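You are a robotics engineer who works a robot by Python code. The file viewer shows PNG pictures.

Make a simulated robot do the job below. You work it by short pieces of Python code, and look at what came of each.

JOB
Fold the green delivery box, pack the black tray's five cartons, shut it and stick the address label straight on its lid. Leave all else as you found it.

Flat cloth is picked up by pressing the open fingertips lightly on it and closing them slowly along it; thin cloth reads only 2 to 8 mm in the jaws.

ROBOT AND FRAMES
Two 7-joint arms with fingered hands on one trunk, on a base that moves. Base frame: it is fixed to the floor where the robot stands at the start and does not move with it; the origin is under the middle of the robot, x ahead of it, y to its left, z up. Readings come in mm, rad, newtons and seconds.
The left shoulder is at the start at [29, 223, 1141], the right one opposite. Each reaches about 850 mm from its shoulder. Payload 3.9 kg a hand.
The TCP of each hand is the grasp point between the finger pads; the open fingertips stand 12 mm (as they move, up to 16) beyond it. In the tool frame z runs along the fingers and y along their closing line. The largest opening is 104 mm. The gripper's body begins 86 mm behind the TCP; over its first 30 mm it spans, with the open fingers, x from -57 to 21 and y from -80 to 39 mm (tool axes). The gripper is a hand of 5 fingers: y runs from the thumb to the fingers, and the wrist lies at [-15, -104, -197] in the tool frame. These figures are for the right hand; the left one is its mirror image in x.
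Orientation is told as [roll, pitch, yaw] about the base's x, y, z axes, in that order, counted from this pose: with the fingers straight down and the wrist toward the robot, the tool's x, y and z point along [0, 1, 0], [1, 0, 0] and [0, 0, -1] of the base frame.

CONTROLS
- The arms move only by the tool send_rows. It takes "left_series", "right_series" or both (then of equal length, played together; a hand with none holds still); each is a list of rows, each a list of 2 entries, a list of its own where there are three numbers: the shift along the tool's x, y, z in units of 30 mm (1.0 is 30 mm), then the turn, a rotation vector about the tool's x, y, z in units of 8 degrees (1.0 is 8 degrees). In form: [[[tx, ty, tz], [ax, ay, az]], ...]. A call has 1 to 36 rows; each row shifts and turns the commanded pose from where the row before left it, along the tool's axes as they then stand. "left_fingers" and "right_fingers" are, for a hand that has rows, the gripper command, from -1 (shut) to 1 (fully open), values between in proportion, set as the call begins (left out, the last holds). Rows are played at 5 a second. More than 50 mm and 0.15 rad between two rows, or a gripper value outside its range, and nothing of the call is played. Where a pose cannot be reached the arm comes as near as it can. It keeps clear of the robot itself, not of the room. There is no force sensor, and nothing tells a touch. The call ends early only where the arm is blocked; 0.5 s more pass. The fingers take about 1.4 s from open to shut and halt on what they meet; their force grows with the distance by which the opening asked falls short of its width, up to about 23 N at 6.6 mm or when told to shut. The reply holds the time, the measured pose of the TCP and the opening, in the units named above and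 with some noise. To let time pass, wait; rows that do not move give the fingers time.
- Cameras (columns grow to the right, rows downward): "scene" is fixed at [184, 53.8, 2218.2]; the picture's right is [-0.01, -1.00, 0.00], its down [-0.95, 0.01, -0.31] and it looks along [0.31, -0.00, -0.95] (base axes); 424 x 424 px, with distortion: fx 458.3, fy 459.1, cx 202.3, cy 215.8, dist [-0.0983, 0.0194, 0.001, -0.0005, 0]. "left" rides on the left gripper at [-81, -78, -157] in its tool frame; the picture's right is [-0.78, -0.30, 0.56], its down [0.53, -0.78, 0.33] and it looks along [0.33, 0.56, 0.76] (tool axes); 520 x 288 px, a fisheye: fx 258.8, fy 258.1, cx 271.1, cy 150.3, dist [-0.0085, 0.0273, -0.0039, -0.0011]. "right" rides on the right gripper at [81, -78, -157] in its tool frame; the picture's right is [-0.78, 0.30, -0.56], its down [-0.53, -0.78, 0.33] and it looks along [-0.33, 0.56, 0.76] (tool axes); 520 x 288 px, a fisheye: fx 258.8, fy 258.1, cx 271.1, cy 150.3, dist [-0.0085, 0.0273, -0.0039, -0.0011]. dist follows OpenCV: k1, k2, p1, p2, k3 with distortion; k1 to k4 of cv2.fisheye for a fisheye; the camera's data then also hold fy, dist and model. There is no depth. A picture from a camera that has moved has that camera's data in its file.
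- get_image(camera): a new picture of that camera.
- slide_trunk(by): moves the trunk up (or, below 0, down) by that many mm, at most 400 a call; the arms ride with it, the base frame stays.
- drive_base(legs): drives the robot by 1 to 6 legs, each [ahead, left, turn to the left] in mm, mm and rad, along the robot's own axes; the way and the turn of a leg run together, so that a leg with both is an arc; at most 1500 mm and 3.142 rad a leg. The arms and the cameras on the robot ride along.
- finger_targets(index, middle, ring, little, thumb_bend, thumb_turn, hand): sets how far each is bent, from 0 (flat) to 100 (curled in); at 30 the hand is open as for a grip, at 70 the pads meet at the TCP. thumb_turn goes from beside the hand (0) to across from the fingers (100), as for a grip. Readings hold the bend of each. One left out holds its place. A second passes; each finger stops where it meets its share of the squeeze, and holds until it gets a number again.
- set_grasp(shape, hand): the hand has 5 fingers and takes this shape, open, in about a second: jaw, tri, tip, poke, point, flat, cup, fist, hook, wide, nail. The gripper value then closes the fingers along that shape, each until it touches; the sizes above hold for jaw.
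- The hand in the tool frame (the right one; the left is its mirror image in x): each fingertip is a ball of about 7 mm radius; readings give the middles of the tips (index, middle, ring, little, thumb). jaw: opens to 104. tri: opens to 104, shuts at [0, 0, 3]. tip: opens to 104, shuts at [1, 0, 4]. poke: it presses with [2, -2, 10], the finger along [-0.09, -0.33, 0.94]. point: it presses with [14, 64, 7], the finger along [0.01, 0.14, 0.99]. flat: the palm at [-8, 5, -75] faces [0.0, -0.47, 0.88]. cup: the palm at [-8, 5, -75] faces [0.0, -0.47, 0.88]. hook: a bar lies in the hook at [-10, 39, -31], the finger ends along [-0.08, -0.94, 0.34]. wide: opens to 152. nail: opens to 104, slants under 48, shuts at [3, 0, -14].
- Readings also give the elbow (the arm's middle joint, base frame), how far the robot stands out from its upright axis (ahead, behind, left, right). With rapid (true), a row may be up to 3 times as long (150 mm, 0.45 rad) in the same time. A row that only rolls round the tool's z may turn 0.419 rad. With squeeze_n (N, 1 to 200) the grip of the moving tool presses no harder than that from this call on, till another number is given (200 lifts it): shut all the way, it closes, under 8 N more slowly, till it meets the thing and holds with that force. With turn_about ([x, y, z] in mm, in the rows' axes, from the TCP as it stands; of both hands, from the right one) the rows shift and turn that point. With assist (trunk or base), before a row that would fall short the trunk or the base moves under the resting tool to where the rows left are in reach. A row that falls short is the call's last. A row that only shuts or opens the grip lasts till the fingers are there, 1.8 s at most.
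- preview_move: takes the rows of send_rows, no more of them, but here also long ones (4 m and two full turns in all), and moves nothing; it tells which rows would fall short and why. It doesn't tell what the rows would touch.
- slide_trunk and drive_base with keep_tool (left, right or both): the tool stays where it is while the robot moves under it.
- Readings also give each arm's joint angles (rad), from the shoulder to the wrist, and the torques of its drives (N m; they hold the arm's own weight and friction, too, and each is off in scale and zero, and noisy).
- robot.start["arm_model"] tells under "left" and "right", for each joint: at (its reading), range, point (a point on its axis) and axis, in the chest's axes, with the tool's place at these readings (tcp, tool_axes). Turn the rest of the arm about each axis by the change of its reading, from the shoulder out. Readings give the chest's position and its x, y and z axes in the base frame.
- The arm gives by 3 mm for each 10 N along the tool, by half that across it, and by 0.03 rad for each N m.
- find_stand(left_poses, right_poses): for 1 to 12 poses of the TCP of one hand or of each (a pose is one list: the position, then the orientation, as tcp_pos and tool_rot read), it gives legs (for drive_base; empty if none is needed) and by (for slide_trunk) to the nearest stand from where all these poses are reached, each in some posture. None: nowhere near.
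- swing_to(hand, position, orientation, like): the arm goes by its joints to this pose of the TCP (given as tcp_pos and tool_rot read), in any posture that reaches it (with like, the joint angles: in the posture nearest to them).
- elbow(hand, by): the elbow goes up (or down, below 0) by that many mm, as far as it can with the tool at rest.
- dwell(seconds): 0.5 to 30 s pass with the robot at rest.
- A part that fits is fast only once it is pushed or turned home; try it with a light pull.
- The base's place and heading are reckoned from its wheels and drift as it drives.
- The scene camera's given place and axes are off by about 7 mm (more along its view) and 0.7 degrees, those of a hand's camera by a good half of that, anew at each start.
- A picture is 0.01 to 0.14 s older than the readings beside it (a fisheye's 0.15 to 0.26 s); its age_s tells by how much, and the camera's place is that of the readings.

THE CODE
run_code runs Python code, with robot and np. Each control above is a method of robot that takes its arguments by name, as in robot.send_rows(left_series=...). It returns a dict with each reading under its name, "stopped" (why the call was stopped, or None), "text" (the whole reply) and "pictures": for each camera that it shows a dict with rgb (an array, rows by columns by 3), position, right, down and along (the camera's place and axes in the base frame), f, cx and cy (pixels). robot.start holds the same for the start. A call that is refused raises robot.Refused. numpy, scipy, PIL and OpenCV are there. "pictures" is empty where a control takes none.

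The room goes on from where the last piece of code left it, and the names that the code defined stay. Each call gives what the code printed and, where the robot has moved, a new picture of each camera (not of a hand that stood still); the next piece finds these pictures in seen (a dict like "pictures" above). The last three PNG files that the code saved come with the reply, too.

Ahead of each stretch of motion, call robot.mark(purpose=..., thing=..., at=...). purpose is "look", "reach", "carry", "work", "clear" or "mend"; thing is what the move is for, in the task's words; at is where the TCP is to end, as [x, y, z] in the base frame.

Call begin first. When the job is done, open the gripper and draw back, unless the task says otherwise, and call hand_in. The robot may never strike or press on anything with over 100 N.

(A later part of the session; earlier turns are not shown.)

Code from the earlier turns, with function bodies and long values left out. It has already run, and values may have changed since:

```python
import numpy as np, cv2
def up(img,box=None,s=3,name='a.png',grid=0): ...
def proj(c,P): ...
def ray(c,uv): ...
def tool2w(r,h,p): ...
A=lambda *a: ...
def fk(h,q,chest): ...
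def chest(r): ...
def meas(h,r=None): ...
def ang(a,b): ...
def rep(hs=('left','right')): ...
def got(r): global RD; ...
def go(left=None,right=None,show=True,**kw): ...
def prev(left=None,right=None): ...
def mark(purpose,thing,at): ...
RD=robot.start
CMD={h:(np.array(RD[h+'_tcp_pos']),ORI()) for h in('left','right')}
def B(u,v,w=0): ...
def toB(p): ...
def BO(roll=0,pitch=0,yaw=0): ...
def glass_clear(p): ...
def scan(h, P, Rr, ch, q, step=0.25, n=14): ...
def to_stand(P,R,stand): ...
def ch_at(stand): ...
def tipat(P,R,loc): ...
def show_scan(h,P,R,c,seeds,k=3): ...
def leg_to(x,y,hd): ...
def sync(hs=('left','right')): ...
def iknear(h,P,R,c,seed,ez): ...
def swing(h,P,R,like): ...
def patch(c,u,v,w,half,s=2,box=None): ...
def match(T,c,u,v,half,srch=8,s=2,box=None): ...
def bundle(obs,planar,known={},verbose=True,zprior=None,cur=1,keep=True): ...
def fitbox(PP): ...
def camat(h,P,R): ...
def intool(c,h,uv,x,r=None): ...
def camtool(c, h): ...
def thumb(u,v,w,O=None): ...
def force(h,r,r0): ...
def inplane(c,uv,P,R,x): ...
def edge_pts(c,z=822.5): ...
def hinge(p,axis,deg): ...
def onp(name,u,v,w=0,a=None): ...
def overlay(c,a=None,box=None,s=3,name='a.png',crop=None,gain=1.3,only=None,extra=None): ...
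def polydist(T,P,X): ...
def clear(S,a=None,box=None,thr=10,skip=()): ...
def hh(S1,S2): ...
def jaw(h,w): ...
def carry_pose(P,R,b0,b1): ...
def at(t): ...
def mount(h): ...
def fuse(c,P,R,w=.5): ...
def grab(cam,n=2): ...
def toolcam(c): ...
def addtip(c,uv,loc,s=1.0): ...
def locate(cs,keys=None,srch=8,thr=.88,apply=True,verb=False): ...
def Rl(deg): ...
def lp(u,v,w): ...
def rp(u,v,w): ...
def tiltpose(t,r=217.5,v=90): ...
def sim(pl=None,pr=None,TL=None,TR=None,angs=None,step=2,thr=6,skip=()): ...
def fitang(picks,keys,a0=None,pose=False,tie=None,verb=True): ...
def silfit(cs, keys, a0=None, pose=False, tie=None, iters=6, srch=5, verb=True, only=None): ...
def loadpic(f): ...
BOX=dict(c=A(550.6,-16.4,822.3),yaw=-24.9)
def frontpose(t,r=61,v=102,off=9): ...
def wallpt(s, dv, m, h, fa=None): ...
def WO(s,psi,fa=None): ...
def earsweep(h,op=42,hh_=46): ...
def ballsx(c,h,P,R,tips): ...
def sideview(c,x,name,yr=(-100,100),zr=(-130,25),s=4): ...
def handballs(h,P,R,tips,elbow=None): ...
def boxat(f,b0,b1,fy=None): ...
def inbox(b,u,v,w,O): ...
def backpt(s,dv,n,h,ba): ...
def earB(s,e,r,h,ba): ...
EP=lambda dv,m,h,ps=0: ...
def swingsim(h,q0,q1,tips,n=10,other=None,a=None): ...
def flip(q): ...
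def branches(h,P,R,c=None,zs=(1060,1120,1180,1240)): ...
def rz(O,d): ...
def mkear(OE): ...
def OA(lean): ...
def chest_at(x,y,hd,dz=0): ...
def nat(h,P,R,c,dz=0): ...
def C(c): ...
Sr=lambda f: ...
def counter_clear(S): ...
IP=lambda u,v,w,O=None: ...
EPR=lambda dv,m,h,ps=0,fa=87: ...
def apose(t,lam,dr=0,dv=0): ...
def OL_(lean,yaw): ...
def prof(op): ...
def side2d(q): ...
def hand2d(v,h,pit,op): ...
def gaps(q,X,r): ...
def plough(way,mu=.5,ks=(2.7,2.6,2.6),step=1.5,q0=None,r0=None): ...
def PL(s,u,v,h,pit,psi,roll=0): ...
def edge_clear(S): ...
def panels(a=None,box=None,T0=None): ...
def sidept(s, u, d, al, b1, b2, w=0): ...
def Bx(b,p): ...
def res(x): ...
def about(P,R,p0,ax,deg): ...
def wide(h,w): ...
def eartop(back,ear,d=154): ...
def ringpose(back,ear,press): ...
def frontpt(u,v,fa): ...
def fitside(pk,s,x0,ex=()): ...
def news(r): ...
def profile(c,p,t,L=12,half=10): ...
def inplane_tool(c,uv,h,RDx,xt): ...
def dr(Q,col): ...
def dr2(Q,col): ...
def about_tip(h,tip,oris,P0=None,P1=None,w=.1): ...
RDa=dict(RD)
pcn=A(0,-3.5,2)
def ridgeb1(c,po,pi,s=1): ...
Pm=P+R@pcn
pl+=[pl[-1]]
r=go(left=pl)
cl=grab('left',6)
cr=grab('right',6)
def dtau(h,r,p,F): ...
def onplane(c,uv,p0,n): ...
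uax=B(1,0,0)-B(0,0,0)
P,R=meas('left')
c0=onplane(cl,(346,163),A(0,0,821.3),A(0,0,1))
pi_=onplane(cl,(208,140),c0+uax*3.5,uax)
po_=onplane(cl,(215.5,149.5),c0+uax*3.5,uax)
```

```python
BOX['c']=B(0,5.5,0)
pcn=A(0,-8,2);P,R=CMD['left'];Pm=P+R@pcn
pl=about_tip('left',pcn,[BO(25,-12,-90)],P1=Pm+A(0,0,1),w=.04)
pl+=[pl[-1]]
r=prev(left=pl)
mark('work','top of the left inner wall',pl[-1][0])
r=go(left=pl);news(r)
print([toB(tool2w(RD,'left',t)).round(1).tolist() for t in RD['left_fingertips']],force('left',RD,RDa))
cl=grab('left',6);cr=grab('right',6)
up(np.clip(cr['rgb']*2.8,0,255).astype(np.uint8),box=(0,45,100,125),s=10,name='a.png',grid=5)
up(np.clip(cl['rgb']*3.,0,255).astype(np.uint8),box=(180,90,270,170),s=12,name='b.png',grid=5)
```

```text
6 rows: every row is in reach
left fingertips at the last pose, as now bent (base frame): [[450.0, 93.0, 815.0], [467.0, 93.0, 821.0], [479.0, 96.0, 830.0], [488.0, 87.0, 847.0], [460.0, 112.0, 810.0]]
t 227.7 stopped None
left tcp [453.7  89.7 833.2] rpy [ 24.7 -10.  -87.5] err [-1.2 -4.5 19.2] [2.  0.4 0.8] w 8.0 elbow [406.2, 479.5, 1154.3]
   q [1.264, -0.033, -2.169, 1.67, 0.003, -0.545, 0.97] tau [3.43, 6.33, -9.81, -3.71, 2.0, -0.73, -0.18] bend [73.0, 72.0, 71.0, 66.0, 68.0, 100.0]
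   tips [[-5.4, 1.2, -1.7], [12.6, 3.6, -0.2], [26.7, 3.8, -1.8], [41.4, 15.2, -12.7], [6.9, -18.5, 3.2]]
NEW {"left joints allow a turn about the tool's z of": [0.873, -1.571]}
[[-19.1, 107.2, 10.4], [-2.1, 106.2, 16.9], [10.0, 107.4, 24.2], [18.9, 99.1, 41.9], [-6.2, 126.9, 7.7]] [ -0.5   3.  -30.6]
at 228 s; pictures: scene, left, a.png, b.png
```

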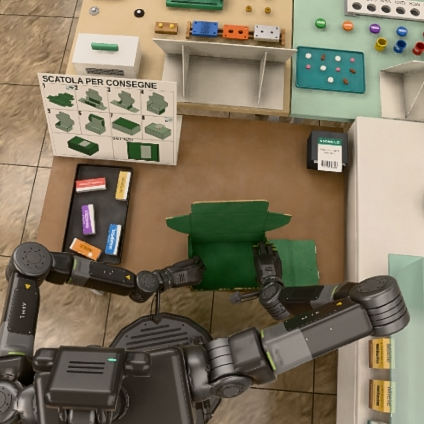

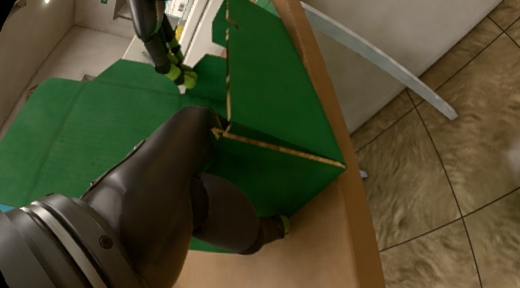

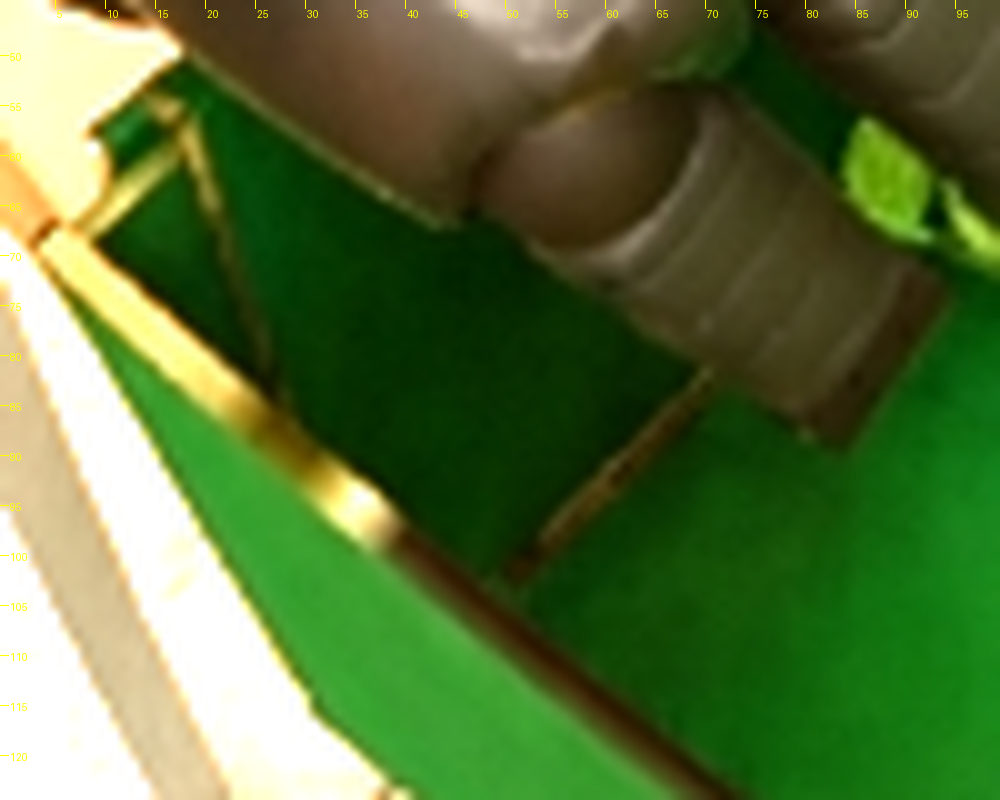

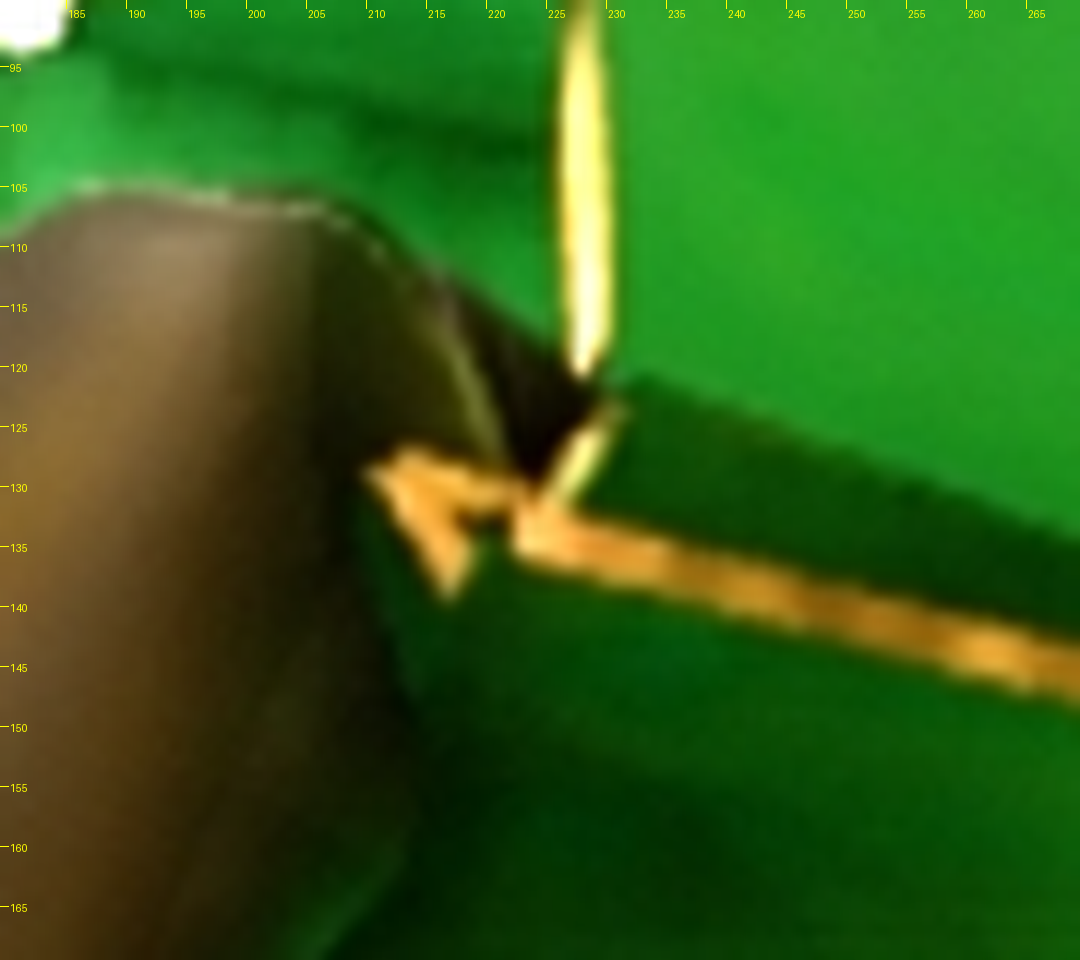

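```python
print(ridgeb1(cl,(217,138),(212,130)))
pal=A(-9,3,-82);Pm_,Rm_=meas('left');pw=Pm_+Rm_@pal;print(toB(pw).round(1))
P,R=CMD['left']
pl=about_tip('left',pal,[BO(32,-9.5,-90)],P1=pw+A(0,2.5,-19),w=.035)
pl+=[pl[-1]]
print([toB(p+R_@A(0,-8,2)).round(1) for p,R_ in pl])
r=prev(left=pl)
mark('work','top of the left inner wall',pl[-1][0])
r=go(left=pl);news(r)
print([toB(tool2w(RD,'left',t)).round(1).tolist() for t in RD['left_fingertips']],force('left',RD,RDa))
cl=grab('left',6);cr=grab('right',6)
up(np.clip(cr['rgb']*2.8,0,255).astype(np.uint8),box=(0,45,100,125),s=10,name='a.png',grid=5)
up(np.clip(cl['rgb']*3.,0,255).astype(np.uint8),box=(170,100,260,180),s=12,name='b.png',grid=5)
```

```text
(60, np.float64(5.2))
[-56.1 117.3  81.1]
[array([-10.1, 120.2, -10.7]), array([ -8.5, 120.1,  -9.4]), array([ -6.6, 120.1,  -7.9]), array([ -5. , 120. ,  -6.4]), array([ -3.9, 119.7,  -5.3]), array([ -3.9, 119.7,  -5.3])]
6 rows: every row is in reach
left fingertips at the last pose, as now bent (base frame): [[457.0, 92.0, 819.0], [473.0, 92.0, 828.0], [485.0, 93.0, 838.0], [492.0, 85.0, 857.0], [470.0, 112.0, 820.0]]
t 229.2 stopped None
left tcp [456.2  89.8 834.1] rpy [ 28.9  -8.8 -87.8] err [-6.  -3.6 14.1] [0.6 3.1 0.1] w 7.3 elbow [394.4, 489.0, 1129.0]
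   q [1.178, -0.003, -2.094, 1.681, 0.017, -0.627, 0.789] tau [7.66, 3.78, -3.71, -3.72, 0.26, -1.68, -0.87] bend [73.0, 72.0, 72.0, 66.0, 66.0, 100.0]
   tips [[-5.4, 1.2, -1.7], [12.6, 3.6, -0.2], [27.5, 3.1, -2.2], [41.4, 15.2, -12.7], [3.3, -19.1, 3.4]]
NEW {"left joints allow a turn about the tool's z of": [0.698, -1.571]}
[[-16.6, 107.2, 10.9], [-0.1, 106.2, 18.5], [12.0, 108.1, 27.3], [19.2, 98.7, 44.9], [-6.7, 127.4, 7.5]] [  3.1   2.8 -14.4]
at 229 s; pictures: scene, left, a.png, b.png
```

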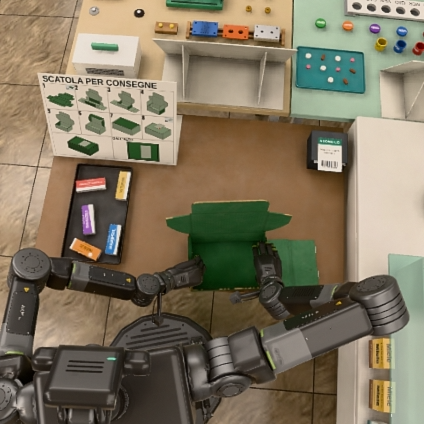

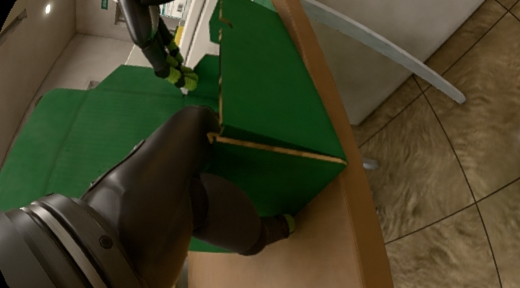

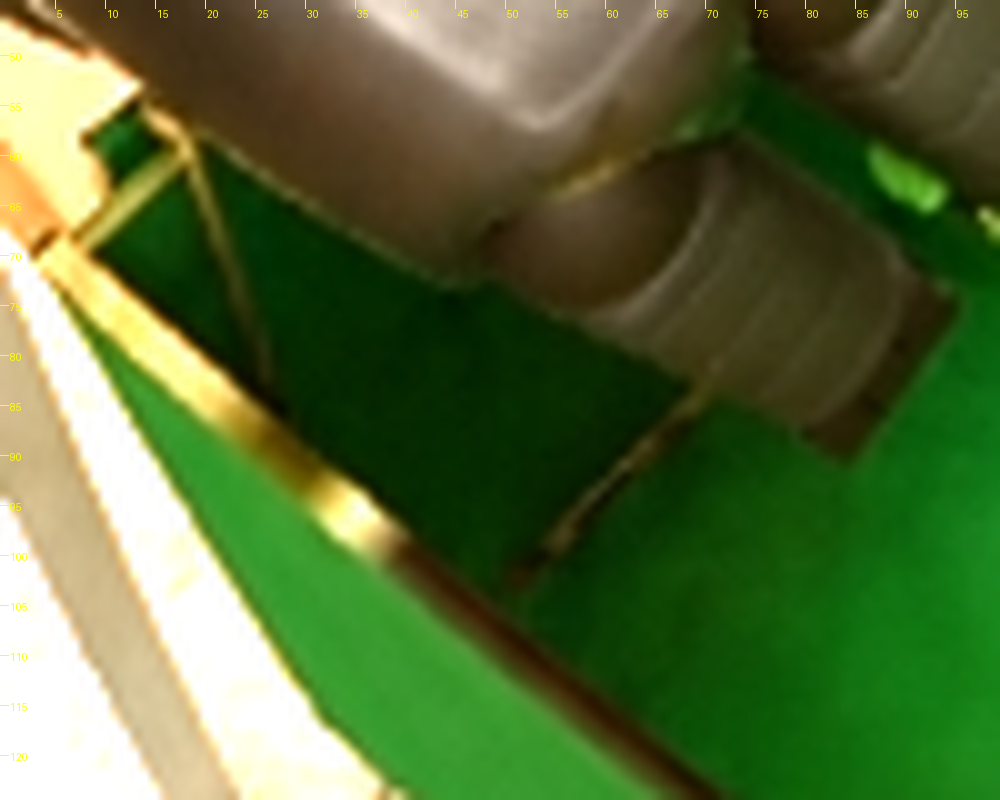

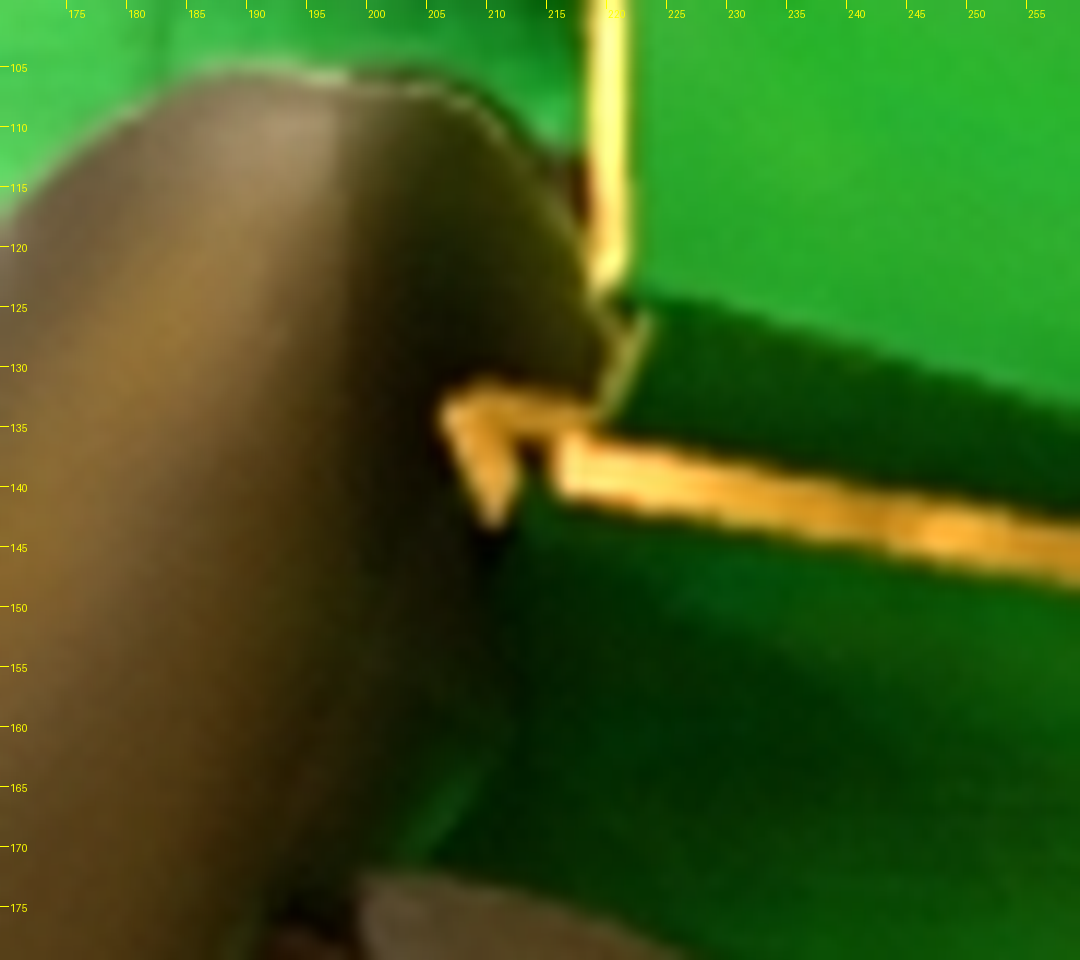

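```python
print(ridgeb1(cl,(211,142),(208.5,134)))
P,R=CMD['left']
pl=[(P+A(0,0,-4),R),(P+A(0,0,-8),R),(P+A(0,0,-8),R)]
mark('work','top of the left inner wall',pl[-1][0])
r=go(left=pl);news(r)
print([toB(tool2w(RD,'left',t)).round(1).tolist() for t in RD['left_fingertips']],force('left',RD,RDa))
cl=grab('left',6);cr=grab('right',6)
up(np.clip(cr['rgb']*2.8,0,255).astype(np.uint8),box=(0,45,100,125),s=10,name='a.png',grid=5)
up(np.clip(cl['rgb']*3.,0,255).astype(np.uint8),box=(170,100,260,180),s=12,name='b.png',grid=5)
```

```text
(75, np.float64(5.1))
t 230.3 stopped None
left tcp [455.2  88.  832.6] rpy [ 29.2  -8.7 -87.9] err [-7.  -5.4 20.6] [0.7 2.8 0.1] w 7.4 elbow [393.0, 486.7, 1129.9]
   q [1.173, -0.007, -2.093, 1.67, 0.017, -0.625, 0.784] tau [2.43, 4.68, -10.46, -6.33, 1.7, -1.45, -0.81] bend [73.0, 73.0, 72.0, 66.0, 66.0, 100.0]
   tips [[-5.4, 1.2, -1.7], [12.8, 2.2, -1.1], [27.5, 3.1, -2.2], [41.4, 15.2, -12.7], [4.2, -19.7, 3.7]]
NEW {"left joints allow a turn about the tool's z of": [0.698, -1.571]}
[[-17.6, 105.5, 9.3], [-1.4, 105.9, 17.7], [10.9, 106.3, 25.9], [18.0, 96.9, 43.5], [-6.8, 126.2, 6.1]] [  4.8  -3.4 -35.1]
at 230 s; pictures: scene, a.png, b.png
```

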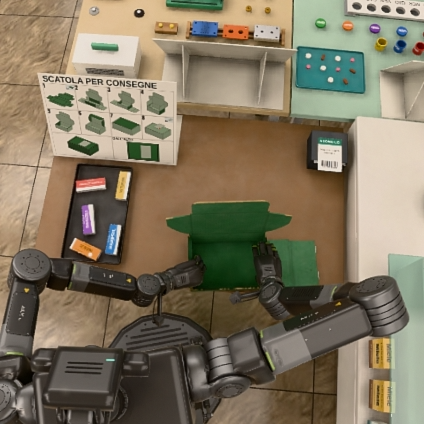

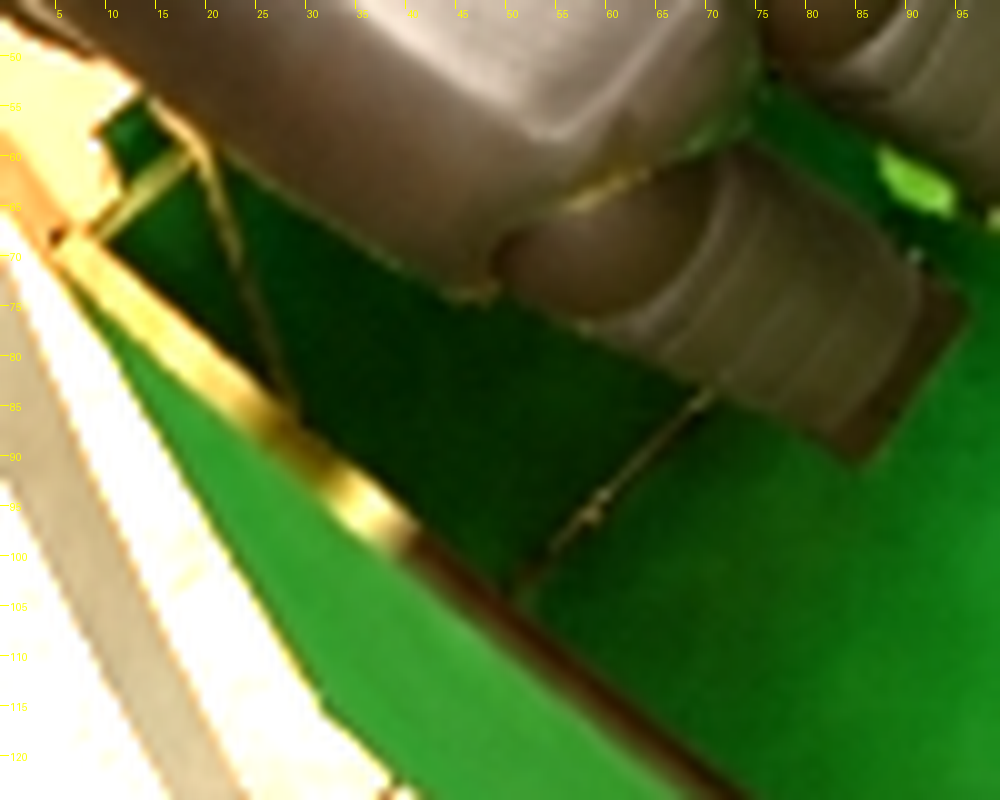

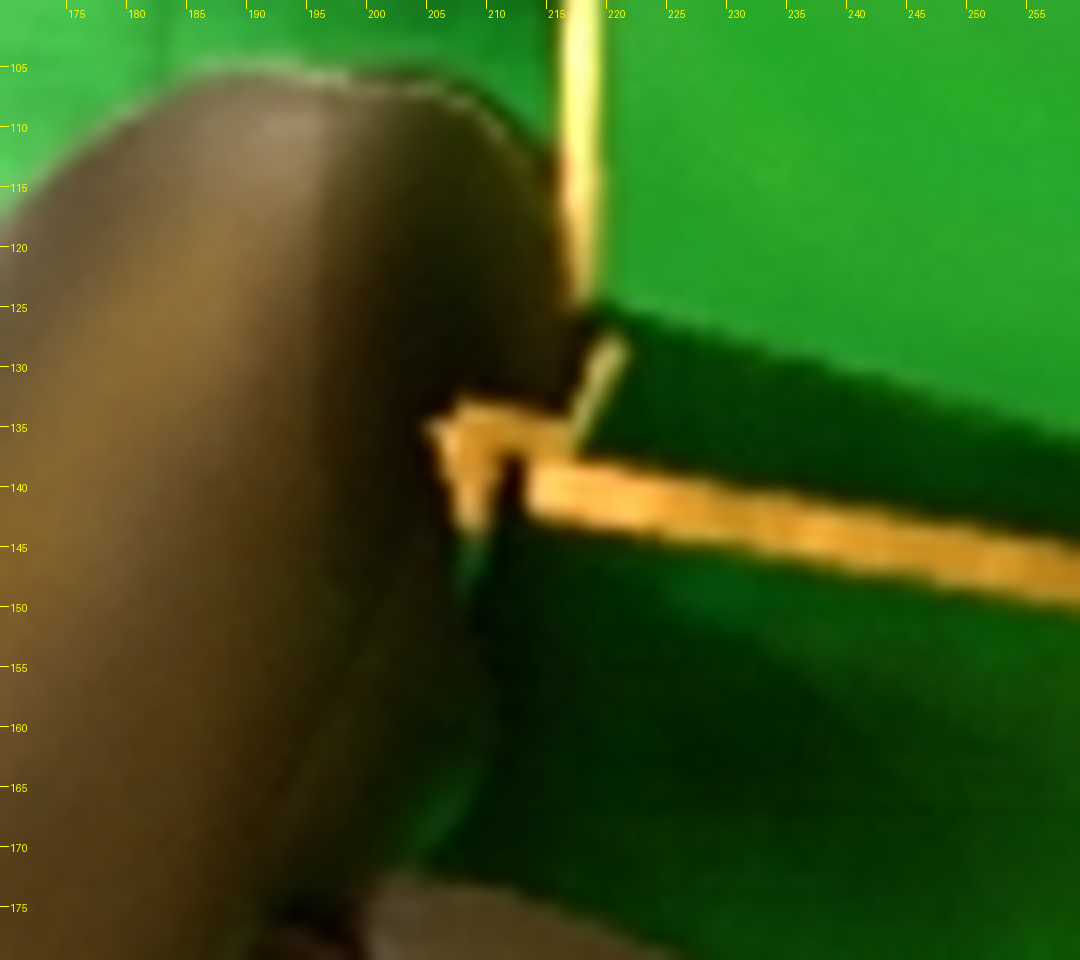

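```python
print(ridgeb1(cl,(209,143),(208,135)))
pcn=A(0,-8,2);Pm_,Rm_=meas('left');pw=Pm_+Rm_@pcn;print(toB(pw))
pl=about_tip('left',pcn,[BO(22,-5,-90)],P1=pw+A(0,1,1.5),w=.06)
mark('clear','left inner wall of the green box',pl[-1][0])
r=go(left=pl);news(r)
r=robot.finger_targets(hand='left',index=62,middle=62,ring=62,little=60);got(r);rep(('left',))
print([toB(tool2w(RD,'left',t)).round(1).tolist() for t in RD['left_fingertips']])
cl=grab('left',6);cr=grab('right',6)
up(np.clip(cr['rgb']*2.8,0,255).astype(np.uint8),box=(0,45,100,125),s=10,name='a.png',grid=5)
up(np.clip(cl['rgb']*3.,0,255).astype(np.uint8),box=(190,95,280,175),s=12,name='b.png',grid=5)
```

```text
(83, np.float64(5.1))
[-11.1600835  114.53240696   7.36234885]
t 231.7 stopped None
left tcp [456.1  89.4 835.7] rpy [ 21.7  -4.6 -87.8] err [0.7 0.6 2. ] [0.4 0.3 0.5] w 8.6 elbow [405.9, 477.3, 1155.9]
   q [1.262, -0.047, -2.1, 1.644, 0.335, -0.555, 0.654] tau [14.52, -1.5, 6.51, 1.89, -0.44, 0.41, 0.06] bend [73.0, 73.0, 73.0, 66.0, 70.0, 100.0]
   tips [[-5.5, 0.4, -0.8], [12.6, 0.6, -2.0], [26.3, 0.4, -3.4], [41.4, 15.2, -12.7], [3.4, -21.8, 4.7]]
NEW {"left joints allow a turn about the tool's z of": [0.524, -1.571]}
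t 233.0 stopped None
left tcp [455.6  90.2 836.5] rpy [ 21.5  -4.9 -87.8] err [0.2 1.4 2.8] [0.1 0.5 0.5] w 30.3 elbow [408.0, 478.0, 1156.8]
   q [1.26, -0.044, -2.096, 1.648, 0.332, -0.555, 0.656] tau [12.43, -2.17, 4.94, 0.91, -0.26, 0.18, -0.02] bend [59.0, 62.0, 64.0, 61.0, 66.0, 100.0]
   tips [[-7.2, 20.7, 5.0], [13.2, 18.2, 4.0], [25.4, 15.6, 1.3], [41.9, 22.0, -12.8], [3.7, -22.8, 5.1]]
[[-16.3, 87.8, 8.7], [2.3, 91.2, 16.9], [12.6, 94.5, 23.6], [22.9, 89.8, 43.3], [-6.5, 131.6, 8.9]]
at 233 s; pictures: scene, left, a.png, b.png
```

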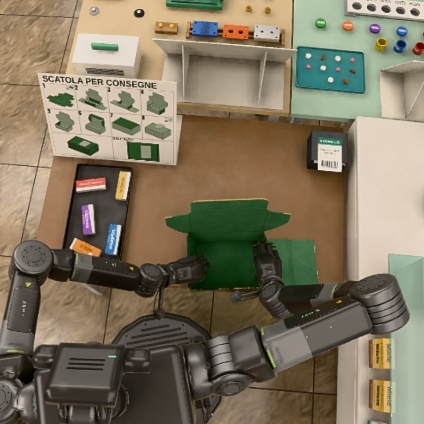

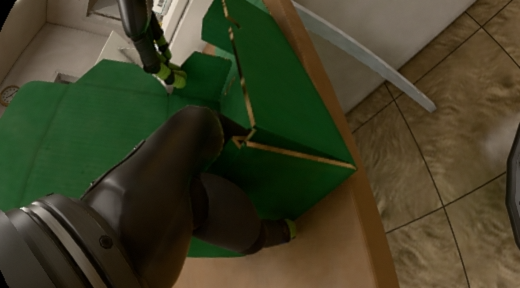

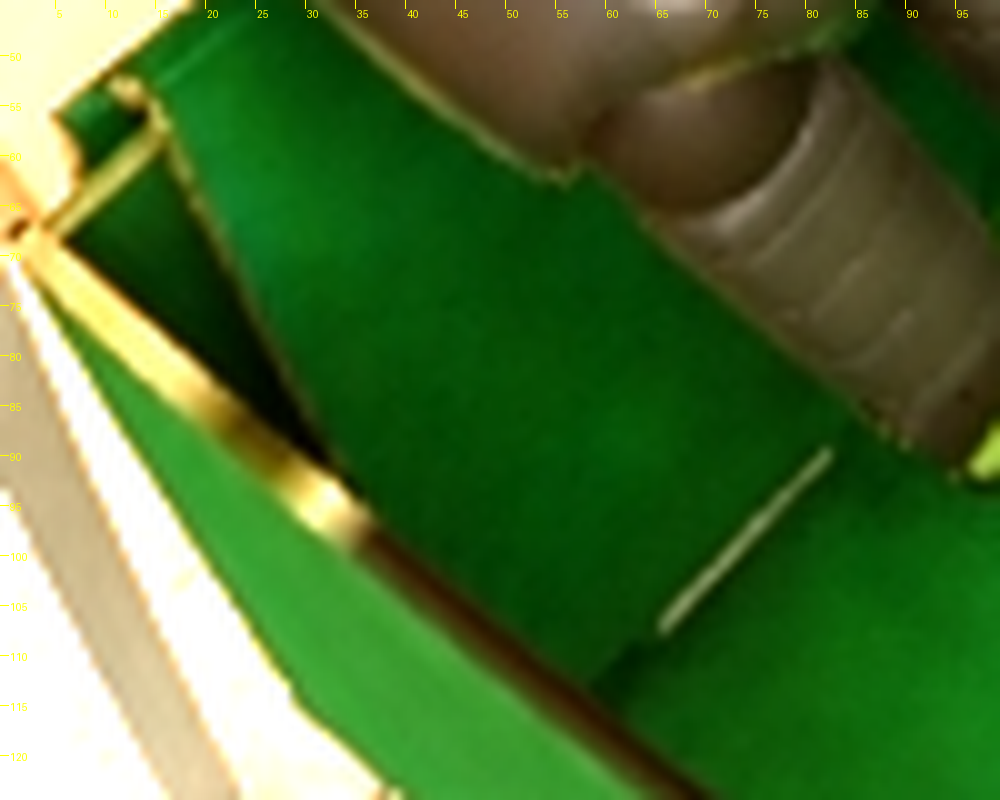

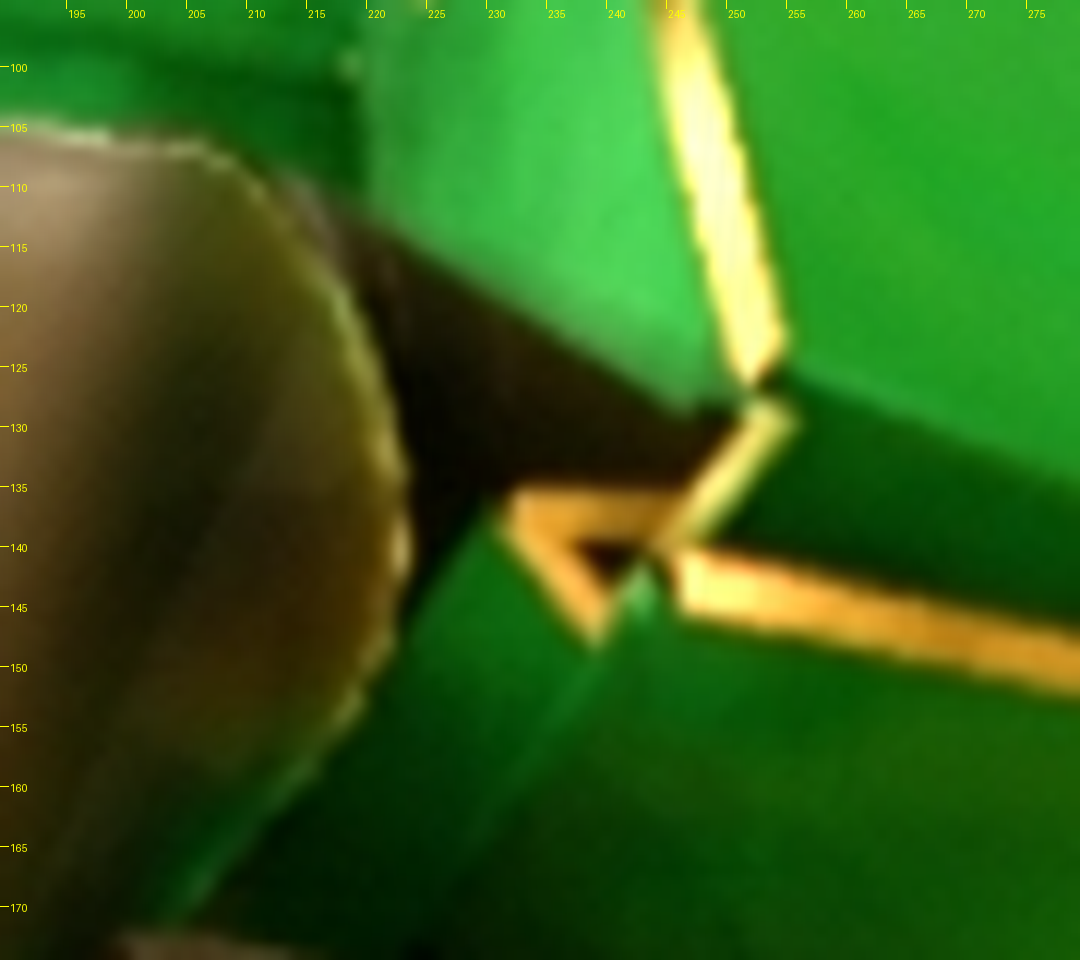

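```python
print(ridgeb1(cl,(239,146.5),(233,138)))
cs=grab('scene',4)
up(np.clip(cl['rgb']*2.2,0,255).astype(np.uint8),box=(130,0,380,220),s=5,name='a.png',grid=10)
up(np.clip(cr['rgb']*2.2,0,255).astype(np.uint8),s=2,name='b.png',grid=20)
overlay(cs,s=6,name='c.png',crop=(150,180,330,310),gain=1.5)
rep(('right',));print([toB(tool2w(RD,'right',t)).round(1).tolist() for t in RD['right_fingertips']])
```

```text
(62, np.float64(5.2))
t 233.0 stopped None
right tcp [ 435.2 -104.   887.5] rpy [-0.1 -1.8  3.3] err [-0.6  1.5  2.2] [-0.1 -0.3  0. ] w 123.8 elbow [287.5, -286.4, 1336.2]
   q [-0.508, 1.878, -0.627, 2.368, 2.81, 0.785, -0.967] tau [3.91, 10.61, 2.8, 1.42, -0.1, 0.05, 0.1] bend [20.0, 21.0, 16.0, 9.0, 6.0, 100.0]
   tips [[6.0, 74.6, -7.7], [-11.0, 76.4, -7.1], [-28.7, 79.9, -13.9], [-44.1, 72.4, -31.1], [-27.4, -60.3, -5.2]]
[[36.7, -76.3, 75.2], [39.0, -93.3, 74.7], [42.8, -110.8, 81.6], [35.2, -126.4, 98.6], [-97.0, -113.6, 68.6]]
at 233 s; pictures: a.png, b.png, c.png
```

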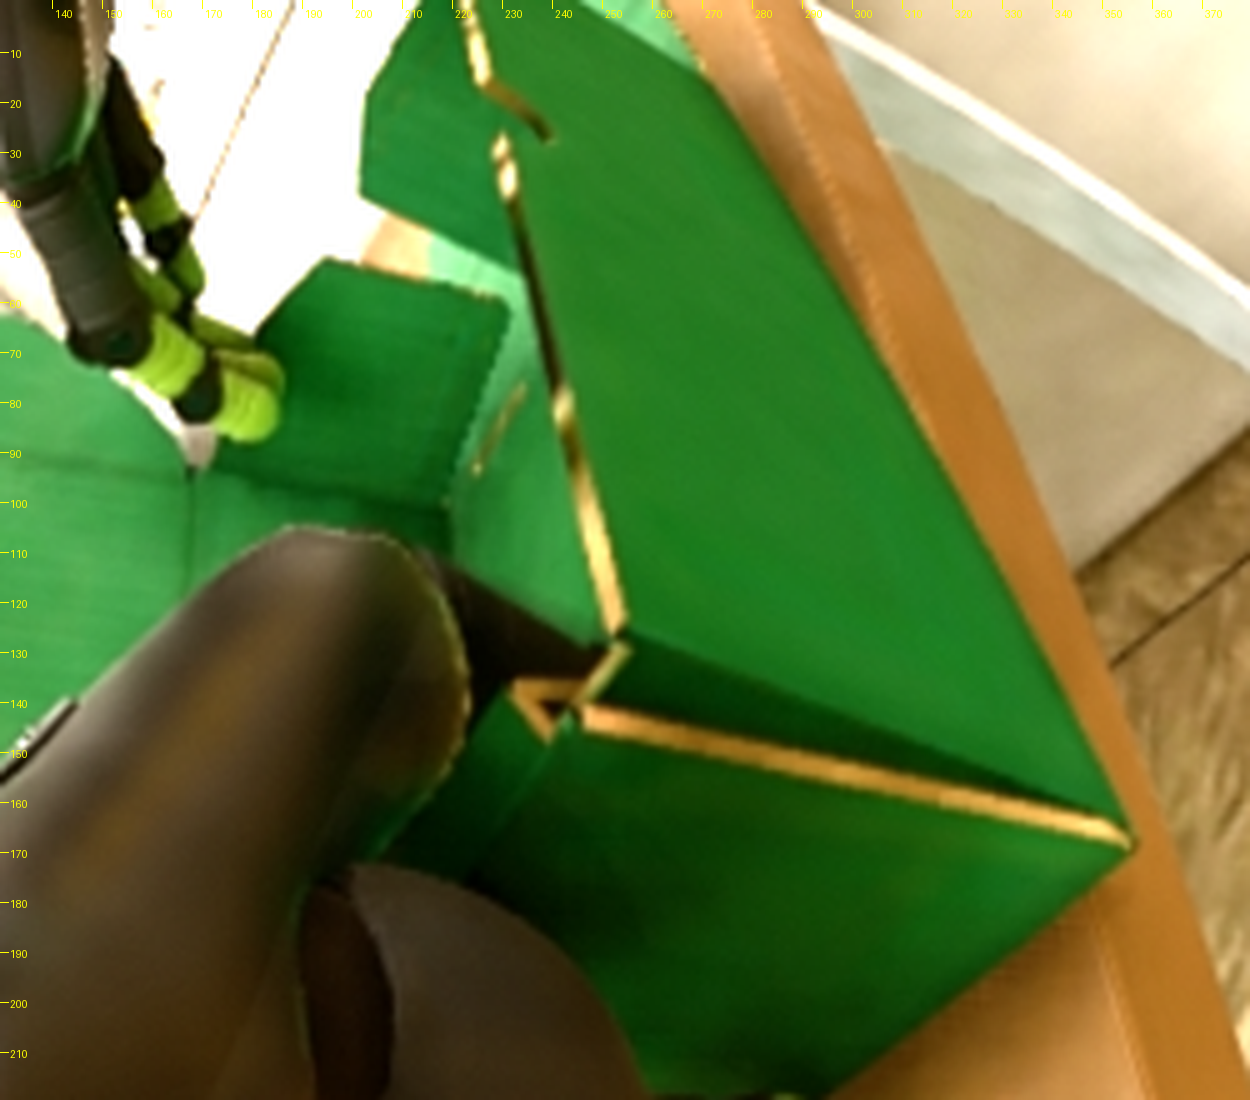

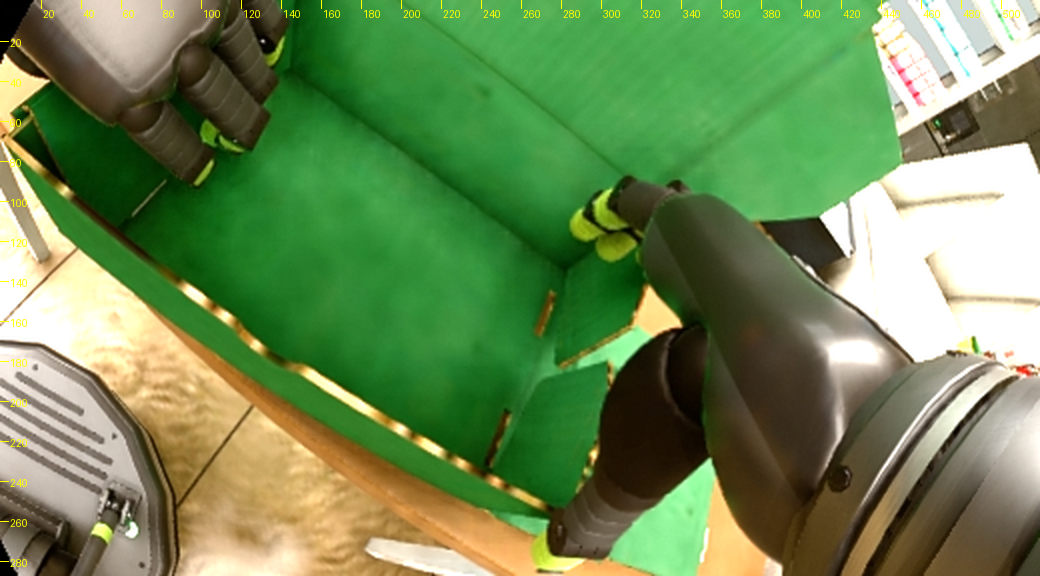

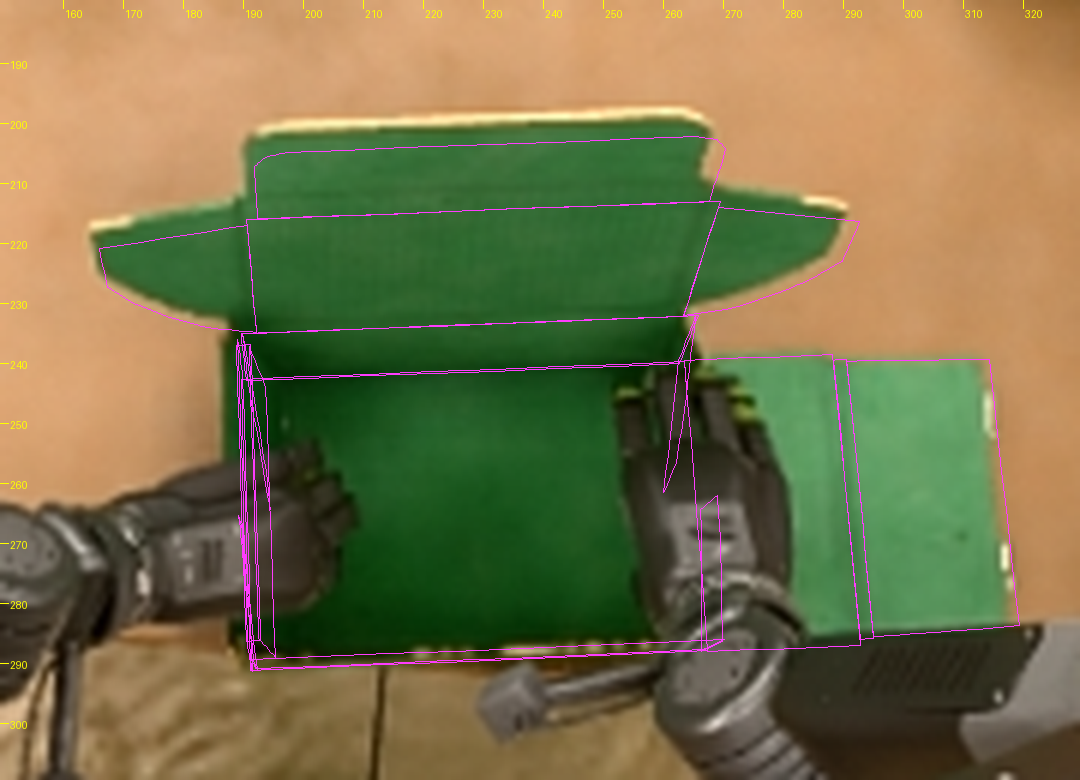

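```python
mark('mend','left inner wall of the green box',CMD['left'][0])
r=robot.finger_targets(hand='left',index=84,middle=84,ring=84,little=72);got(r);rep(('left',))
print([toB(tool2w(RD,'left',t)).round(1).tolist() for t in RD['left_fingertips']])
cl=grab('left',6);cr=grab('right',6)
up(np.clip(cr['rgb']*2.8,0,255).astype(np.uint8),box=(0,45,100,125),s=10,name='a.png',grid=5)
up(np.clip(cl['rgb']*3.,0,255).astype(np.uint8),box=(190,95,280,175),s=12,name='b.png',grid=5)
```

```text
t 234.8 stopped None
left tcp [455.5  89.9 835.4] rpy [ 21.7  -4.8 -88. ] err [0.1 1.1 1.7] [0.2 0.3 0.4] w 11.0 elbow [405.4, 476.0, 1155.8]
   q [1.26, -0.045, -2.098, 1.642, 0.333, -0.55, 0.654] tau [14.13, -1.58, 5.8, 1.64, -0.39, 0.12, 0.04] bend [77.0, 77.0, 76.0, 72.0, 70.0, 100.0]
   tips [[-4.9, -7.5, -7.0], [10.3, -5.6, -9.5], [25.0, -6.0, -9.8], [40.7, 5.0, -14.4], [4.0, -27.4, 3.6]]
[[-18.9, 116.6, 17.1], [-5.7, 115.5, 25.2], [7.8, 116.4, 30.9], [20.8, 106.4, 41.9], [-6.9, 136.0, 8.9]]
at 235 s; pictures: scene, left, a.png, b.png
```

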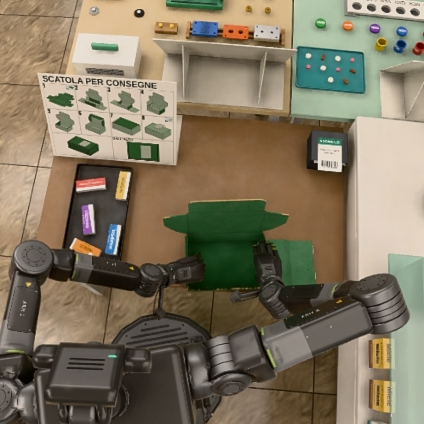

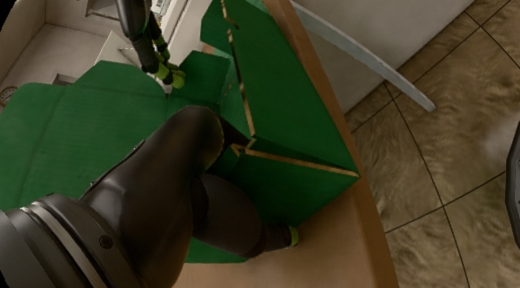

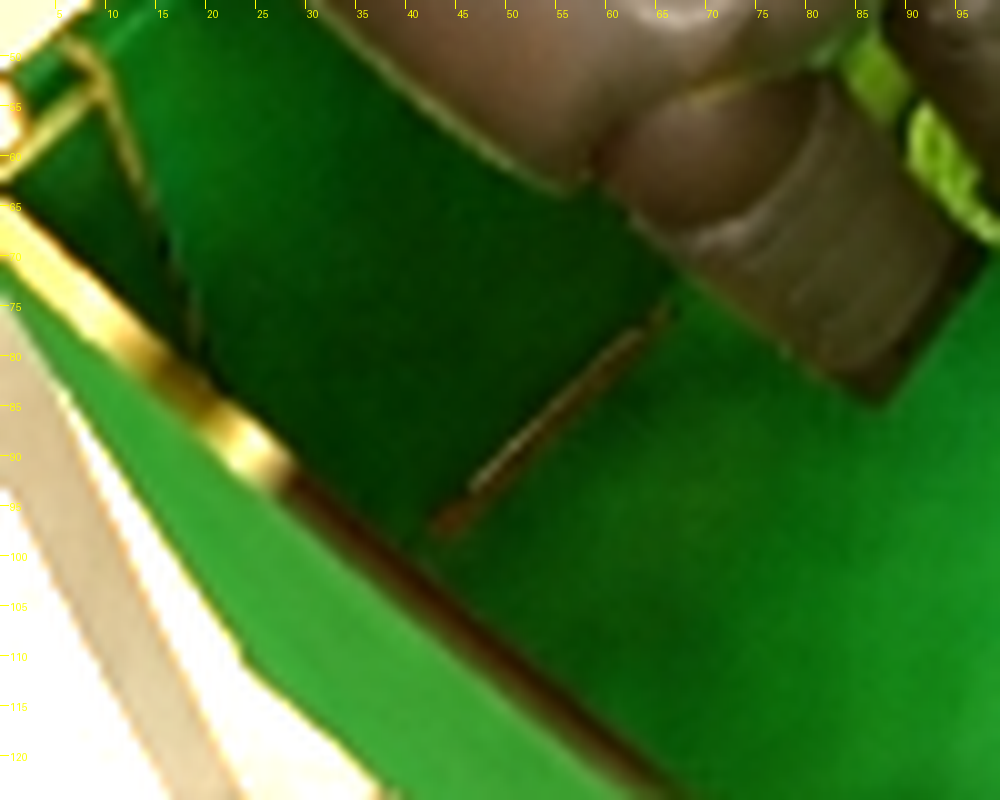

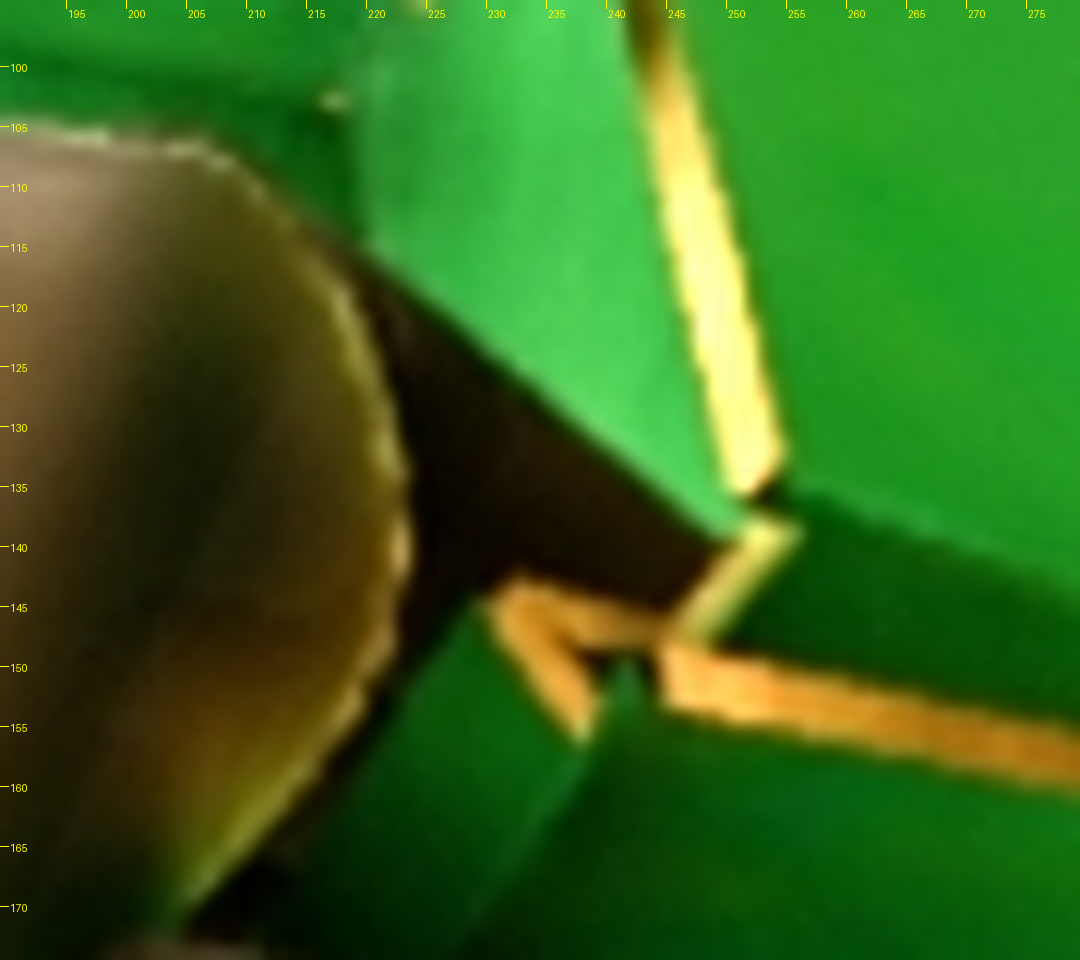

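```python
pcn=A(0,0,2);P,R=CMD['left'];Pm=P+R@pcn
pl=about_tip('left',pcn,[BO(21,-2,-90)],P1=Pm+A(0,6,1.5),w=.02)
pl+=[pl[-1]]*3
mark('mend','left inner wall of the green box',pl[-1][0])
r=go(left=pl,left_fingers=-1,squeeze_n=23)
print([toB(tool2w(RD,'left',t)).round(1).tolist() for t in RD['left_fingertips']])
cl=grab('left',6);cr=grab('right',6)
up(np.clip(cr['rgb']*2.8,0,255).astype(np.uint8),box=(0,45,100,125),s=10,name='a.png',grid=5)
up(np.clip(cl['rgb']*3.,0,255).astype(np.uint8),box=(190,95,280,175),s=12,name='b.png',grid=5)
up(np.clip(cr['rgb']*2.2,0,255).astype(np.uint8),s=2,name='c.png',grid=20)
```

```text
t 236.6 stopped None
left tcp [456.1  95.4 835.2] rpy [ 20.7  -1.7 -87.9] err [ 0.7  0.6 -0. ] [0.3 0.3 0.4] w 6.6 elbow [405.1, 481.1, 1151.2]
   q [1.239, -0.033, -2.046, 1.644, 0.482, -0.602, 0.48] tau [14.36, -3.29, 6.0, 2.71, -0.37, 0.65, -0.04] bend [71.0, 71.0, 71.0, 69.0, 68.0, 100.0]
   tips [[-4.4, 6.9, 0.4], [10.0, 6.1, 0.5], [27.2, 6.3, -0.8], [41.6, 10.3, -12.0], [0.6, -11.8, 3.1]]
[[-14.9, 107.3, 11.2], [-1.4, 108.3, 16.1], [14.2, 108.5, 23.4], [23.8, 105.0, 39.1], [-9.4, 126.0, 9.9]]
at 237 s; pictures: scene, left, a.png, b.png, c.png
```

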